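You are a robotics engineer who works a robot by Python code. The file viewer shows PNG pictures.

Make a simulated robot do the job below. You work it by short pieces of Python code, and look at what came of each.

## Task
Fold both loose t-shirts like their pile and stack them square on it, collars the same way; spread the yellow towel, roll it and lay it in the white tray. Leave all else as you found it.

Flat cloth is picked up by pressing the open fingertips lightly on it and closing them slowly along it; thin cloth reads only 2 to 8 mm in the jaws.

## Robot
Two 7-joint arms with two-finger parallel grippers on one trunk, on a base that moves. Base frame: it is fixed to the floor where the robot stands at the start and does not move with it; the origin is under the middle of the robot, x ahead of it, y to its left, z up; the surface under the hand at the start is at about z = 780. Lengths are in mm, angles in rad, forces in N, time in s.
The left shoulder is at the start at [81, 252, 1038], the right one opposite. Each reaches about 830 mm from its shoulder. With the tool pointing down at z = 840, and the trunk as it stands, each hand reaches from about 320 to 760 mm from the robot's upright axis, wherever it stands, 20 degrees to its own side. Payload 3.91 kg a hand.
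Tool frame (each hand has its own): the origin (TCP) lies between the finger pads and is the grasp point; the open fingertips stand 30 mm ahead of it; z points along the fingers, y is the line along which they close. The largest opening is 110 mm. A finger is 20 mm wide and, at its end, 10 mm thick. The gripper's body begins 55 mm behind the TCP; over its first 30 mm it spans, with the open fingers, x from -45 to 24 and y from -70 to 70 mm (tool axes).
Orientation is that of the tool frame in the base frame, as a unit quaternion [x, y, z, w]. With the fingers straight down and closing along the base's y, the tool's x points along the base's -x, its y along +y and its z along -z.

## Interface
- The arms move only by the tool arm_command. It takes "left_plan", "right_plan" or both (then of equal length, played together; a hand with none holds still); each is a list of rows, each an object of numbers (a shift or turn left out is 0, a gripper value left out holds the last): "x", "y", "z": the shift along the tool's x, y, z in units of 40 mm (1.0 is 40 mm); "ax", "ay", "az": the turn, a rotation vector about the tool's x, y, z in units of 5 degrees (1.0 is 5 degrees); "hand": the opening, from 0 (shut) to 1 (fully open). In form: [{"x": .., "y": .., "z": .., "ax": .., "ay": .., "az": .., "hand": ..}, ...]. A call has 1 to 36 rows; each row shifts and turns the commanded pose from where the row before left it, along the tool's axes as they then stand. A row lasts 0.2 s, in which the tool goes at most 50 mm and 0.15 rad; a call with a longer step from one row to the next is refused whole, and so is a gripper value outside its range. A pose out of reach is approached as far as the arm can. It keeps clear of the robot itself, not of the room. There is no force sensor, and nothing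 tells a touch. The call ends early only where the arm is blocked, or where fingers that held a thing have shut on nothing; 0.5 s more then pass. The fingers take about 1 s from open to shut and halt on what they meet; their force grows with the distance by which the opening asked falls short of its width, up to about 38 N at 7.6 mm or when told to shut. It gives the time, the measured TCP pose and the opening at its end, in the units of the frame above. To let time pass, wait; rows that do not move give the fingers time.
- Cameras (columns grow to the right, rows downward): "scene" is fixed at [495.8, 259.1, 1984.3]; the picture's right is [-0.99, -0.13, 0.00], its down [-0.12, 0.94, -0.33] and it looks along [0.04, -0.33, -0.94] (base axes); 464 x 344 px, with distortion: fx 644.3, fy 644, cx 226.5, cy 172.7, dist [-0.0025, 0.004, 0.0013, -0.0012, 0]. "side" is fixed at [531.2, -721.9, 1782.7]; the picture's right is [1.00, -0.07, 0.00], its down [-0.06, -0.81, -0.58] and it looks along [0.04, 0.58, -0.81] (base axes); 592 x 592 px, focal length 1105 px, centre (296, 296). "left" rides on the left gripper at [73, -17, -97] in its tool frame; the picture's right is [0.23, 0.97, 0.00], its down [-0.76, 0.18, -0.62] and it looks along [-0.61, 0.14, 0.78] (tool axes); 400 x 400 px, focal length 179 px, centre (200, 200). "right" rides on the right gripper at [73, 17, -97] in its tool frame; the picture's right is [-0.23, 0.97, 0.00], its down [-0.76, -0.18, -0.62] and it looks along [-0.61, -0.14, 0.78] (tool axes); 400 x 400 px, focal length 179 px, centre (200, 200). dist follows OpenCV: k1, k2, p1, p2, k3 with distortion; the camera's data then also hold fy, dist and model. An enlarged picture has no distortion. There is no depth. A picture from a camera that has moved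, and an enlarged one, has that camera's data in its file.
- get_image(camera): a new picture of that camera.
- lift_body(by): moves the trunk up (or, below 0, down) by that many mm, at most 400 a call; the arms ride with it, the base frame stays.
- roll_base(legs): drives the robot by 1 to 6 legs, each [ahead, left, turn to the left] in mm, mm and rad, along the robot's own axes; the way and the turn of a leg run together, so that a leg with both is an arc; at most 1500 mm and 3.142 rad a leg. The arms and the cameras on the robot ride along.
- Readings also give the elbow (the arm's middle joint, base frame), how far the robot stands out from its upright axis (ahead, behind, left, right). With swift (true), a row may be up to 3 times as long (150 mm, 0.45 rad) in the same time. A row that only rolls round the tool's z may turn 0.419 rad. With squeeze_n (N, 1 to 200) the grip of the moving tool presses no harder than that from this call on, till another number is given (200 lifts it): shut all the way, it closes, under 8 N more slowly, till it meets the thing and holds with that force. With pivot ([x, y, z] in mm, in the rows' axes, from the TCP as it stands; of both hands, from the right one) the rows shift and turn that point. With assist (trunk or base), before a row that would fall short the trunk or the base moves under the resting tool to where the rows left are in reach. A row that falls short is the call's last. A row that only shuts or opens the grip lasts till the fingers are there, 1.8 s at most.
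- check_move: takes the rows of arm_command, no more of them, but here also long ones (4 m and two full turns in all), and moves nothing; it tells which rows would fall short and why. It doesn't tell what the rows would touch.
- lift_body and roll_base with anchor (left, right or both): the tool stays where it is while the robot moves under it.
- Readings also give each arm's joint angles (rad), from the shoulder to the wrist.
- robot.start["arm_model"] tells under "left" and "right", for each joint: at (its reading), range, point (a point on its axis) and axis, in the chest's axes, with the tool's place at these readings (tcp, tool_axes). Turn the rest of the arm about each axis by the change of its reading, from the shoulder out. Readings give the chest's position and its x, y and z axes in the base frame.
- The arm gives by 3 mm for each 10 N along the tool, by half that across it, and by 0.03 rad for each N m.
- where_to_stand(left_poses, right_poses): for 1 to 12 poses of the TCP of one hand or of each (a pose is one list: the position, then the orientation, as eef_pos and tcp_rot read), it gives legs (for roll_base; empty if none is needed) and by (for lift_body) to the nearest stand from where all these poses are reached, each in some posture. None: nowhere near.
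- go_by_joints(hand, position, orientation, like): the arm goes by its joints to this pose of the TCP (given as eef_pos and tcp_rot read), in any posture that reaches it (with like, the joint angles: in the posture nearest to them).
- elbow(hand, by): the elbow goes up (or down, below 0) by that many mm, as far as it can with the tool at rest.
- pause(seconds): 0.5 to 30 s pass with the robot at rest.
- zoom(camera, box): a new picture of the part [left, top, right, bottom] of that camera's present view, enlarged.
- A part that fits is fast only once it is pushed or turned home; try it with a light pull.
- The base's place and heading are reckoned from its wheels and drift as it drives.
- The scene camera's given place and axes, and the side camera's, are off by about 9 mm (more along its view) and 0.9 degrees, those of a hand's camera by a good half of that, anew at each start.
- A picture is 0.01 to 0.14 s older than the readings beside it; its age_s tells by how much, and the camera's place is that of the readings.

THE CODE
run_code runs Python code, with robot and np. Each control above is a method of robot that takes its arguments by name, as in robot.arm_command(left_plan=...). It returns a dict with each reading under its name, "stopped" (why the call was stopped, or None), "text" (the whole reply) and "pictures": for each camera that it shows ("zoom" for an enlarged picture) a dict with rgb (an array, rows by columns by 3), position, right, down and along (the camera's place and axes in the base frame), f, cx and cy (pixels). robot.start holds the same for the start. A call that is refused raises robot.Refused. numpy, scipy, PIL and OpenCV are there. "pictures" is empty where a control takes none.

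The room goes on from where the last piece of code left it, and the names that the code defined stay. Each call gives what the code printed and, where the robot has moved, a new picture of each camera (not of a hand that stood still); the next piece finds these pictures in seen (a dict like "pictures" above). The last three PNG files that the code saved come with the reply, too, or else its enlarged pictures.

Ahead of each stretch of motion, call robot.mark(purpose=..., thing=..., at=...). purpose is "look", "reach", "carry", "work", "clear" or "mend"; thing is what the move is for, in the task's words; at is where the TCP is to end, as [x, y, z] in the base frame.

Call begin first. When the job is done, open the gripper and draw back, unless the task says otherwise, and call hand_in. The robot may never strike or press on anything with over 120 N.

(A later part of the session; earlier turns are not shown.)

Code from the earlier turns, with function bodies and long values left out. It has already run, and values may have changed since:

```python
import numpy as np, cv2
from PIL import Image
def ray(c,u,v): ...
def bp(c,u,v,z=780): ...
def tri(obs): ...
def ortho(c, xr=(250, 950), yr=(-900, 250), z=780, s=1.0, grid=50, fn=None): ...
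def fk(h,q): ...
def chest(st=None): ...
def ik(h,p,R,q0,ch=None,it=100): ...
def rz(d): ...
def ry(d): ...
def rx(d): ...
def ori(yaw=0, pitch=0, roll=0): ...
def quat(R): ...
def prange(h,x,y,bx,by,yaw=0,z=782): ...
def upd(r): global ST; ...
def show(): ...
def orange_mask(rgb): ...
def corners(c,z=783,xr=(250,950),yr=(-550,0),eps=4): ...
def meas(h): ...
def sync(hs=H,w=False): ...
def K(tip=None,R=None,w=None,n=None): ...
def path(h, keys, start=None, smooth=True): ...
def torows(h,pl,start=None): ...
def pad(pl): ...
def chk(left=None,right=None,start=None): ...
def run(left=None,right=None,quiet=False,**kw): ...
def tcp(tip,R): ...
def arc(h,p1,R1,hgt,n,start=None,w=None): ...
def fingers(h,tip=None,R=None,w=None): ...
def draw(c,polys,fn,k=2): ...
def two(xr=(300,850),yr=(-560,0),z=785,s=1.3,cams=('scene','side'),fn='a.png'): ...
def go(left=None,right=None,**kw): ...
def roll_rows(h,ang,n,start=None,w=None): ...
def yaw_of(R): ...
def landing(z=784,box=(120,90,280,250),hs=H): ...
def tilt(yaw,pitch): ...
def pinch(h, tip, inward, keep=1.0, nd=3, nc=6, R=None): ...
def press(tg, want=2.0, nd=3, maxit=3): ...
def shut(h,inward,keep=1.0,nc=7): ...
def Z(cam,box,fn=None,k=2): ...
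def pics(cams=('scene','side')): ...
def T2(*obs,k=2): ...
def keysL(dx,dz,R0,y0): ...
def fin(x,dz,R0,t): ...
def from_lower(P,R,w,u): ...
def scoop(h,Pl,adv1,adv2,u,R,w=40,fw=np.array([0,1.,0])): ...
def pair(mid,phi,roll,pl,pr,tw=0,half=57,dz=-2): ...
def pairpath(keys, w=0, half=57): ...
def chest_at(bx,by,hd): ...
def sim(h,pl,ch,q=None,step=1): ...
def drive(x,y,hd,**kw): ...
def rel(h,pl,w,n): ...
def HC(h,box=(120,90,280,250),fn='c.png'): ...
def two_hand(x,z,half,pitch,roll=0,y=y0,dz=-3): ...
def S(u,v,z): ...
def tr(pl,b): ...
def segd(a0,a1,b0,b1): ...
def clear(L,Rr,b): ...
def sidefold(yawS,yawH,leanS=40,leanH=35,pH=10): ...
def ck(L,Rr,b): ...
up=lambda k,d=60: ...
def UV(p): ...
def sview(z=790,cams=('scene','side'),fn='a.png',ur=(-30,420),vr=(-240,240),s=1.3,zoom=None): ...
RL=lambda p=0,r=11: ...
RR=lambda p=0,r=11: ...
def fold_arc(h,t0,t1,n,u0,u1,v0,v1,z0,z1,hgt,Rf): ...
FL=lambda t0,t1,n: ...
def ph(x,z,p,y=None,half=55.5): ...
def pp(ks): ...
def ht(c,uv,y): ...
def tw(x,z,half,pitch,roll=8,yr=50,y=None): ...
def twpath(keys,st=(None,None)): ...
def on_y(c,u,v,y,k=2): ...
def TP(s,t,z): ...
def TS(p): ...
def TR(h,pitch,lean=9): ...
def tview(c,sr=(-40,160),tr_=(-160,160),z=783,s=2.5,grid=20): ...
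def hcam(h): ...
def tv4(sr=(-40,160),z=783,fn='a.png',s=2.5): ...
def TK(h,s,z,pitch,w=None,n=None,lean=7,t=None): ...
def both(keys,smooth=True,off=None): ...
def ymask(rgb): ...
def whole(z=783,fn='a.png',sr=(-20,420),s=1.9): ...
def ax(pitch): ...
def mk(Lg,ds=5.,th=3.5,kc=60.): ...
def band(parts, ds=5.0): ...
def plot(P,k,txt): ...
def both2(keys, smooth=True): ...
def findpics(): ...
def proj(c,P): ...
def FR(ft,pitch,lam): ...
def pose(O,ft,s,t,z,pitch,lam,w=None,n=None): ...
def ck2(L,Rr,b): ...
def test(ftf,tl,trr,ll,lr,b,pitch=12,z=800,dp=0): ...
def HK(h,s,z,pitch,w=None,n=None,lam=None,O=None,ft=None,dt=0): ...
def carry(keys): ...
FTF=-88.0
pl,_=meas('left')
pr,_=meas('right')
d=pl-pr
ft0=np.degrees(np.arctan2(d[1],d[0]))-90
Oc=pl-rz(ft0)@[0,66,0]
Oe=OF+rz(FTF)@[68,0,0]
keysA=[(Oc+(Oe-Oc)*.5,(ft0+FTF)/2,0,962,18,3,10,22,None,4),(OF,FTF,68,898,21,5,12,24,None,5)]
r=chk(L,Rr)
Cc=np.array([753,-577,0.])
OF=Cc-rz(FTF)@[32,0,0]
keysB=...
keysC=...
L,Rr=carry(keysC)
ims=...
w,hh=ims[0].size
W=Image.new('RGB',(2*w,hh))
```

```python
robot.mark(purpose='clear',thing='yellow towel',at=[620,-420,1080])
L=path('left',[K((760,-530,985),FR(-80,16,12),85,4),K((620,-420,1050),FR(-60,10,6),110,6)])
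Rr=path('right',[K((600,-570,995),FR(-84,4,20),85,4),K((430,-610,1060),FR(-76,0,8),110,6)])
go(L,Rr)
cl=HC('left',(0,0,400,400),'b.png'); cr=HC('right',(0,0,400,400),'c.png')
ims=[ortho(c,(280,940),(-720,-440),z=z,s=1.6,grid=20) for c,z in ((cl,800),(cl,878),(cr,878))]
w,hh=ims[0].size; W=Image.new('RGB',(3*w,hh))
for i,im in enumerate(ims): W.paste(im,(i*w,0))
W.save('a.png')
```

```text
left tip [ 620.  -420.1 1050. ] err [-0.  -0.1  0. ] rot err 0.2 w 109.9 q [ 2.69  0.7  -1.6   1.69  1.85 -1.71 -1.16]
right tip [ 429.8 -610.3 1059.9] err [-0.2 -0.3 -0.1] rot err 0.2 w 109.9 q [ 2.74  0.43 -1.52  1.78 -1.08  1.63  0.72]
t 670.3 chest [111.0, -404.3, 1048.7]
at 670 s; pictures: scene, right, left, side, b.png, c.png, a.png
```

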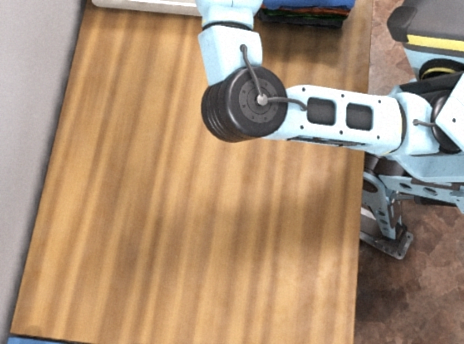

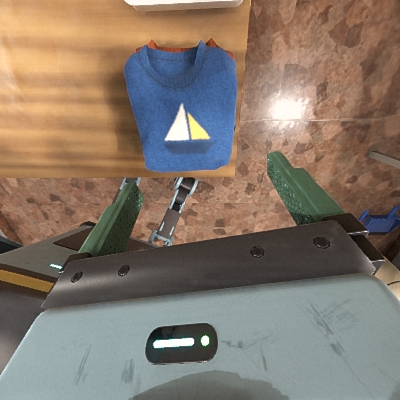

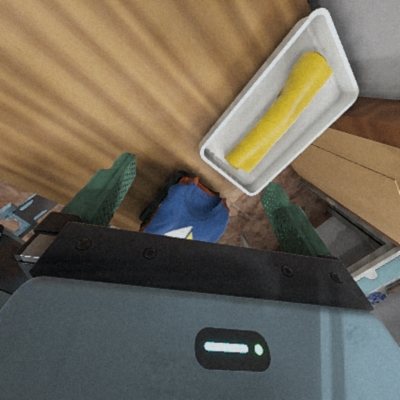

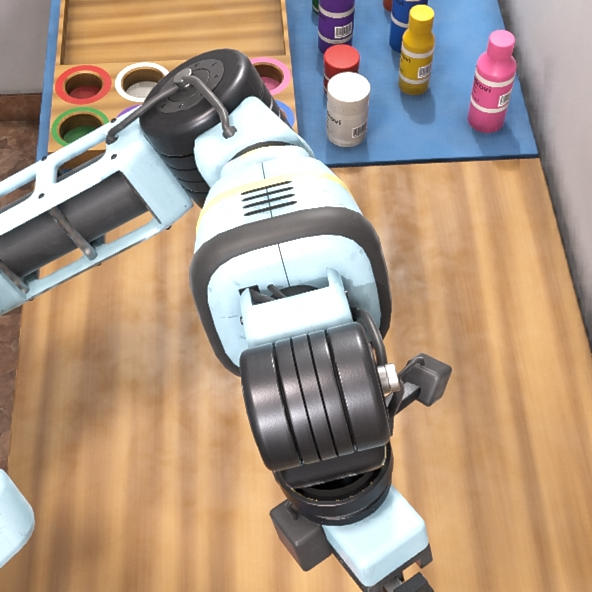

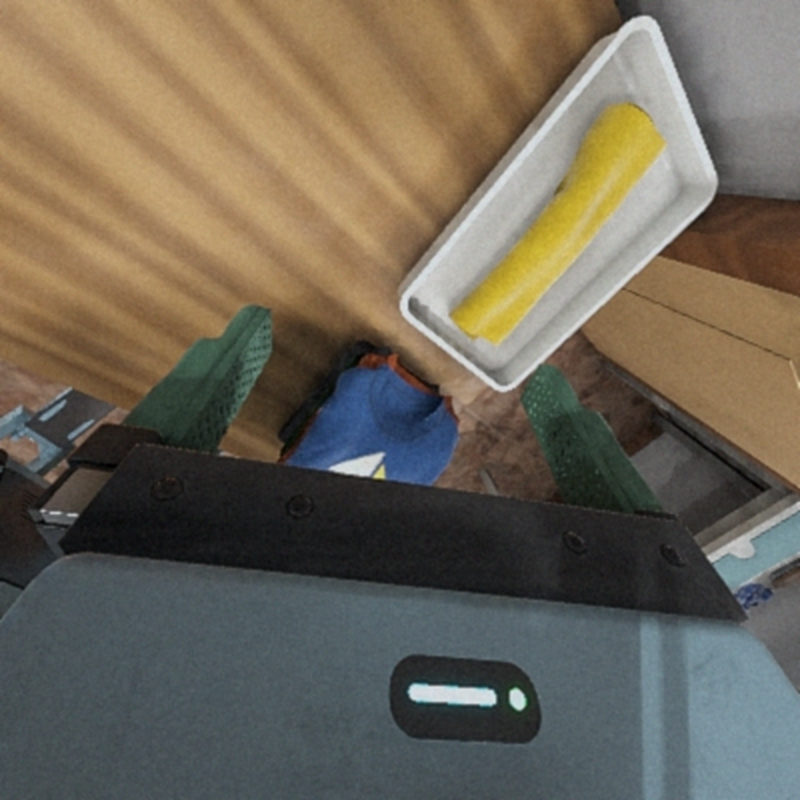

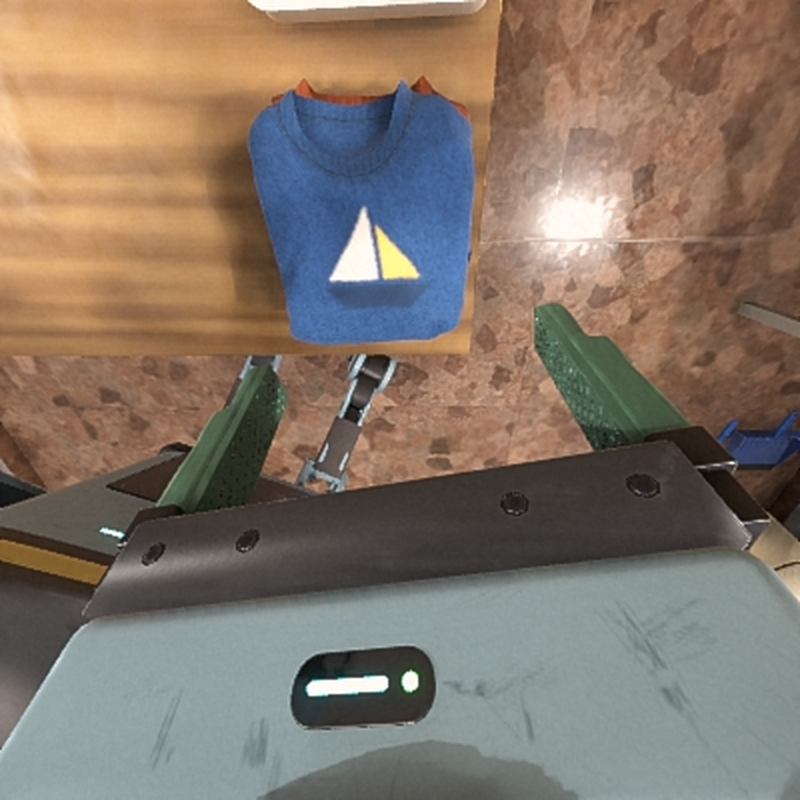

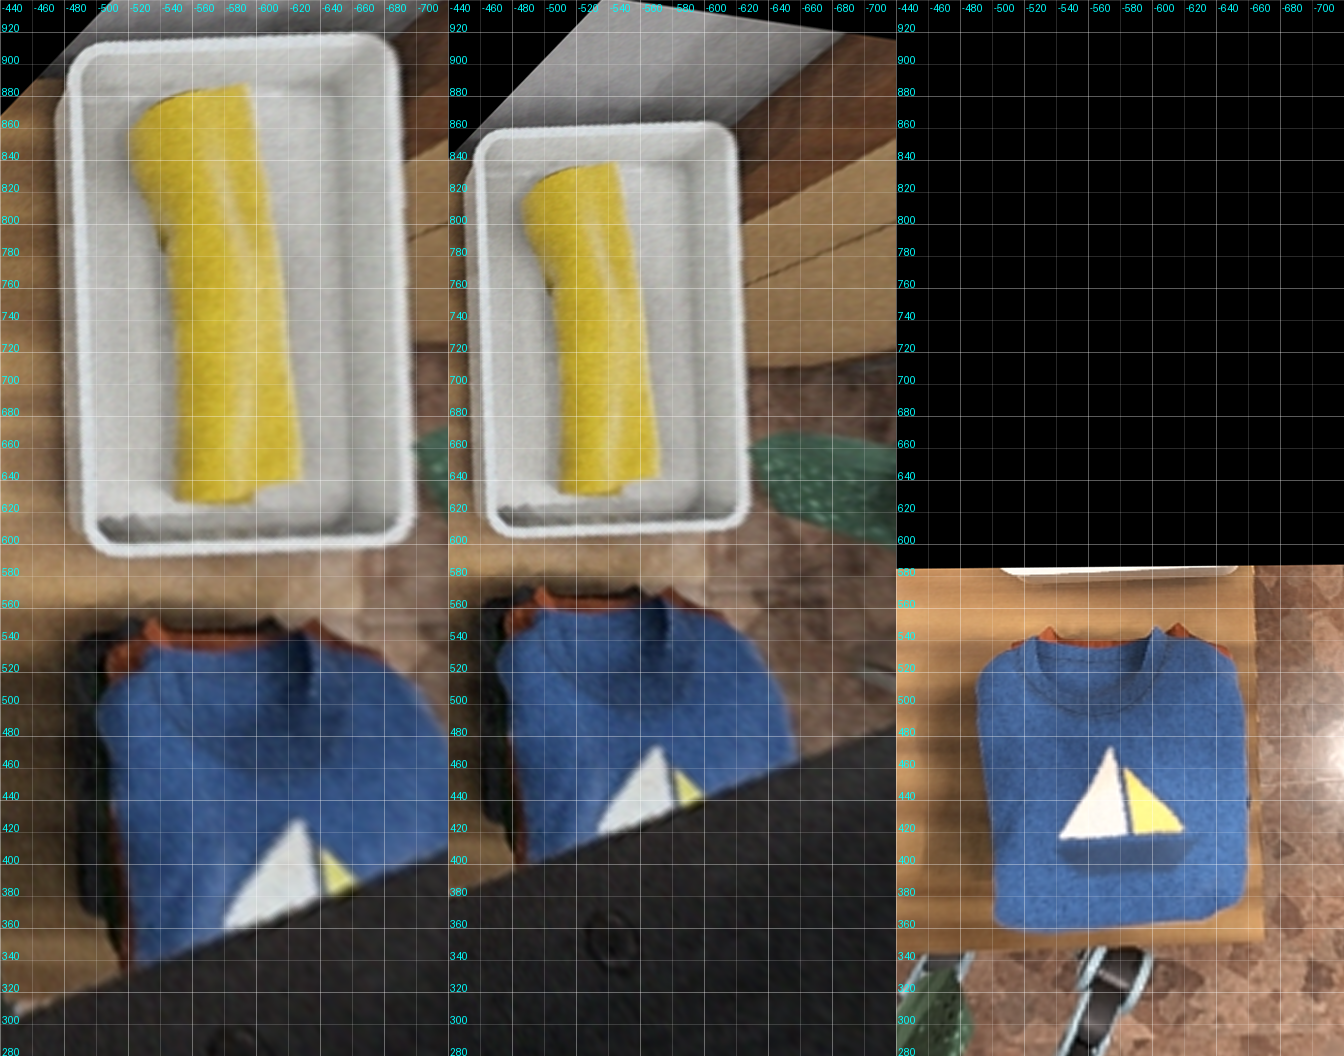

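```python
P_=pics(['scene','side'])
s0=robot.start['pictures']
a=np.hstack([s0['scene']['rgb'][:70],P_['scene']['rgb'][:70]]); b=np.hstack([s0['side']['rgb'][:200],P_['side']['rgb'][:200]])
A=Image.fromarray(a).resize((1776,int(70*1776/928)),Image.LANCZOS); B=Image.fromarray(b).resize((1776,300),Image.LANCZOS)
W=Image.new('RGB',(1776,A.height+300)); W.paste(A,(0,0)); W.paste(B,(0,A.height)); W.save('a.png')
HC('left',(210,35,350,185),'b.png'); Z('scene',(240,0,370,50),'c.png')
```

```text
at 670 s; pictures: a.png, b.png, c.png
```

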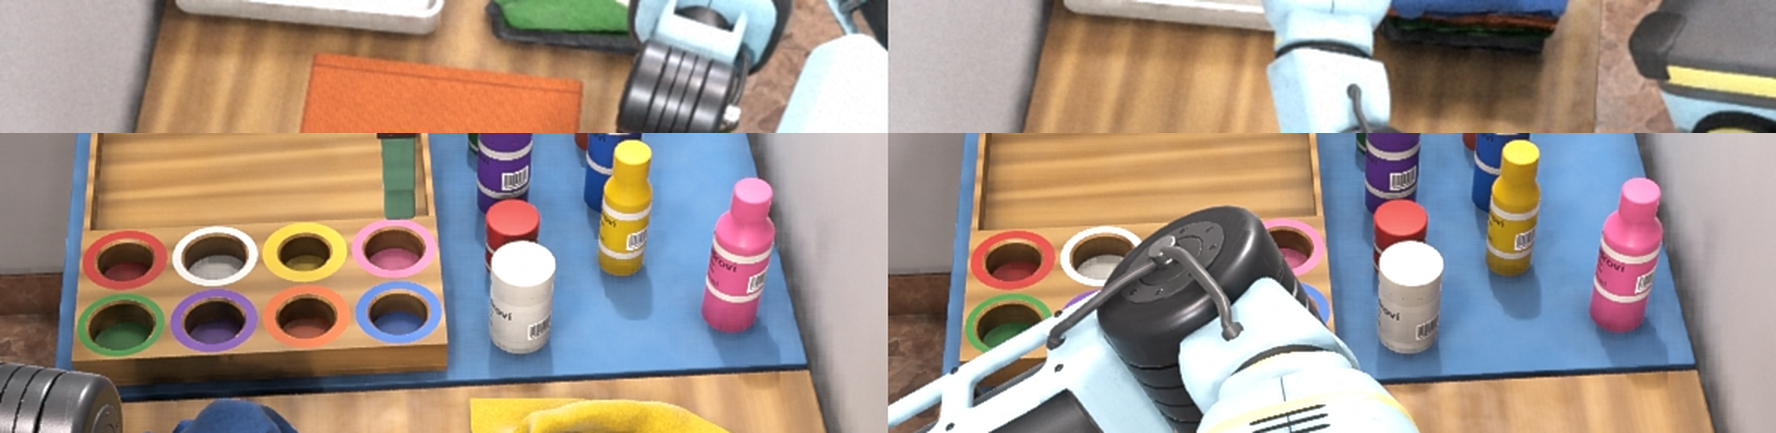

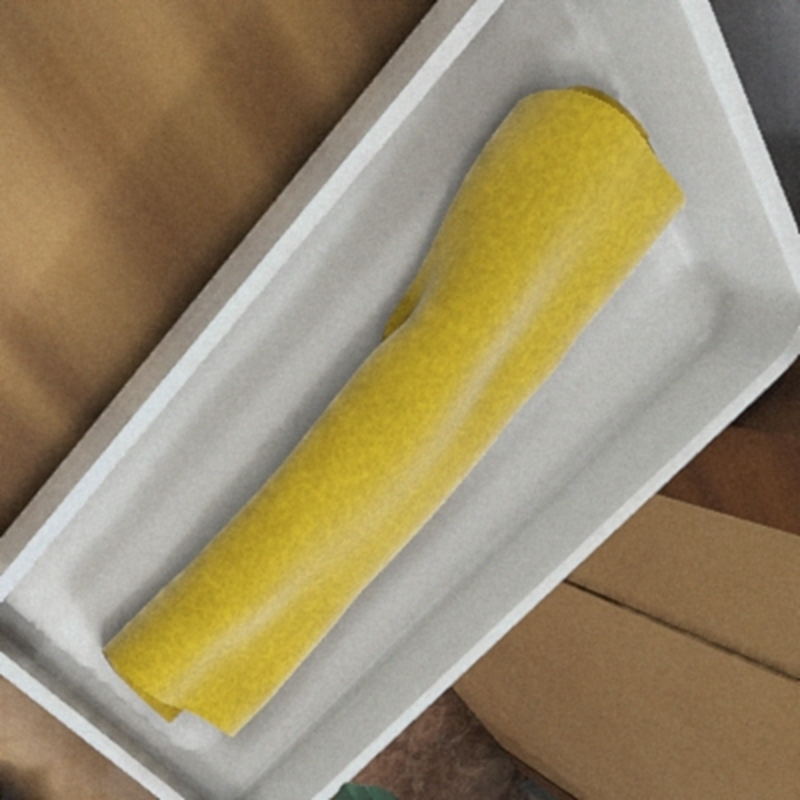

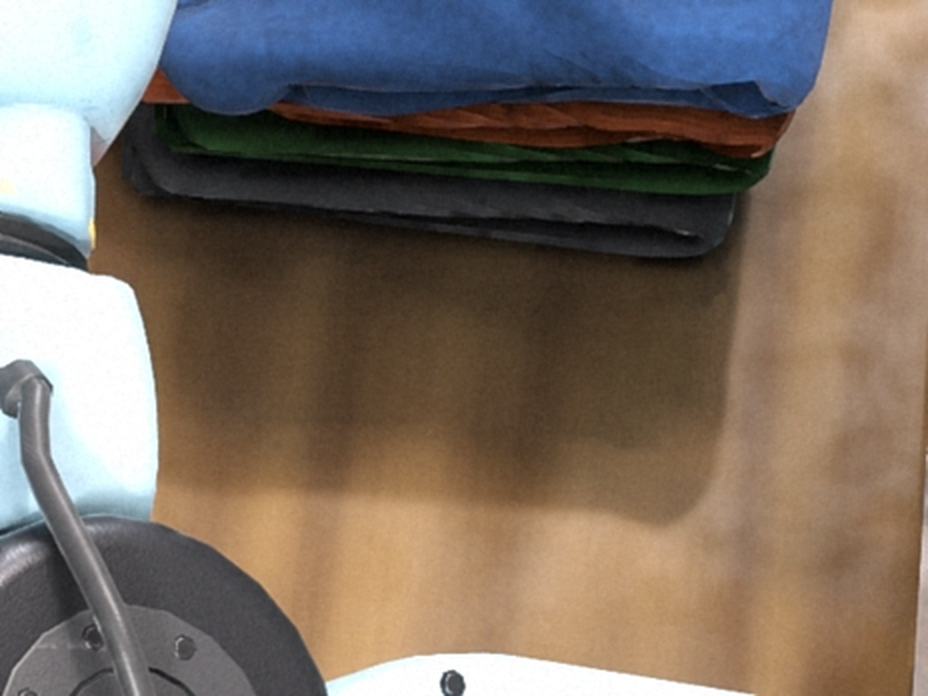

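Request:
hand_in()

```text
Handed in.
```

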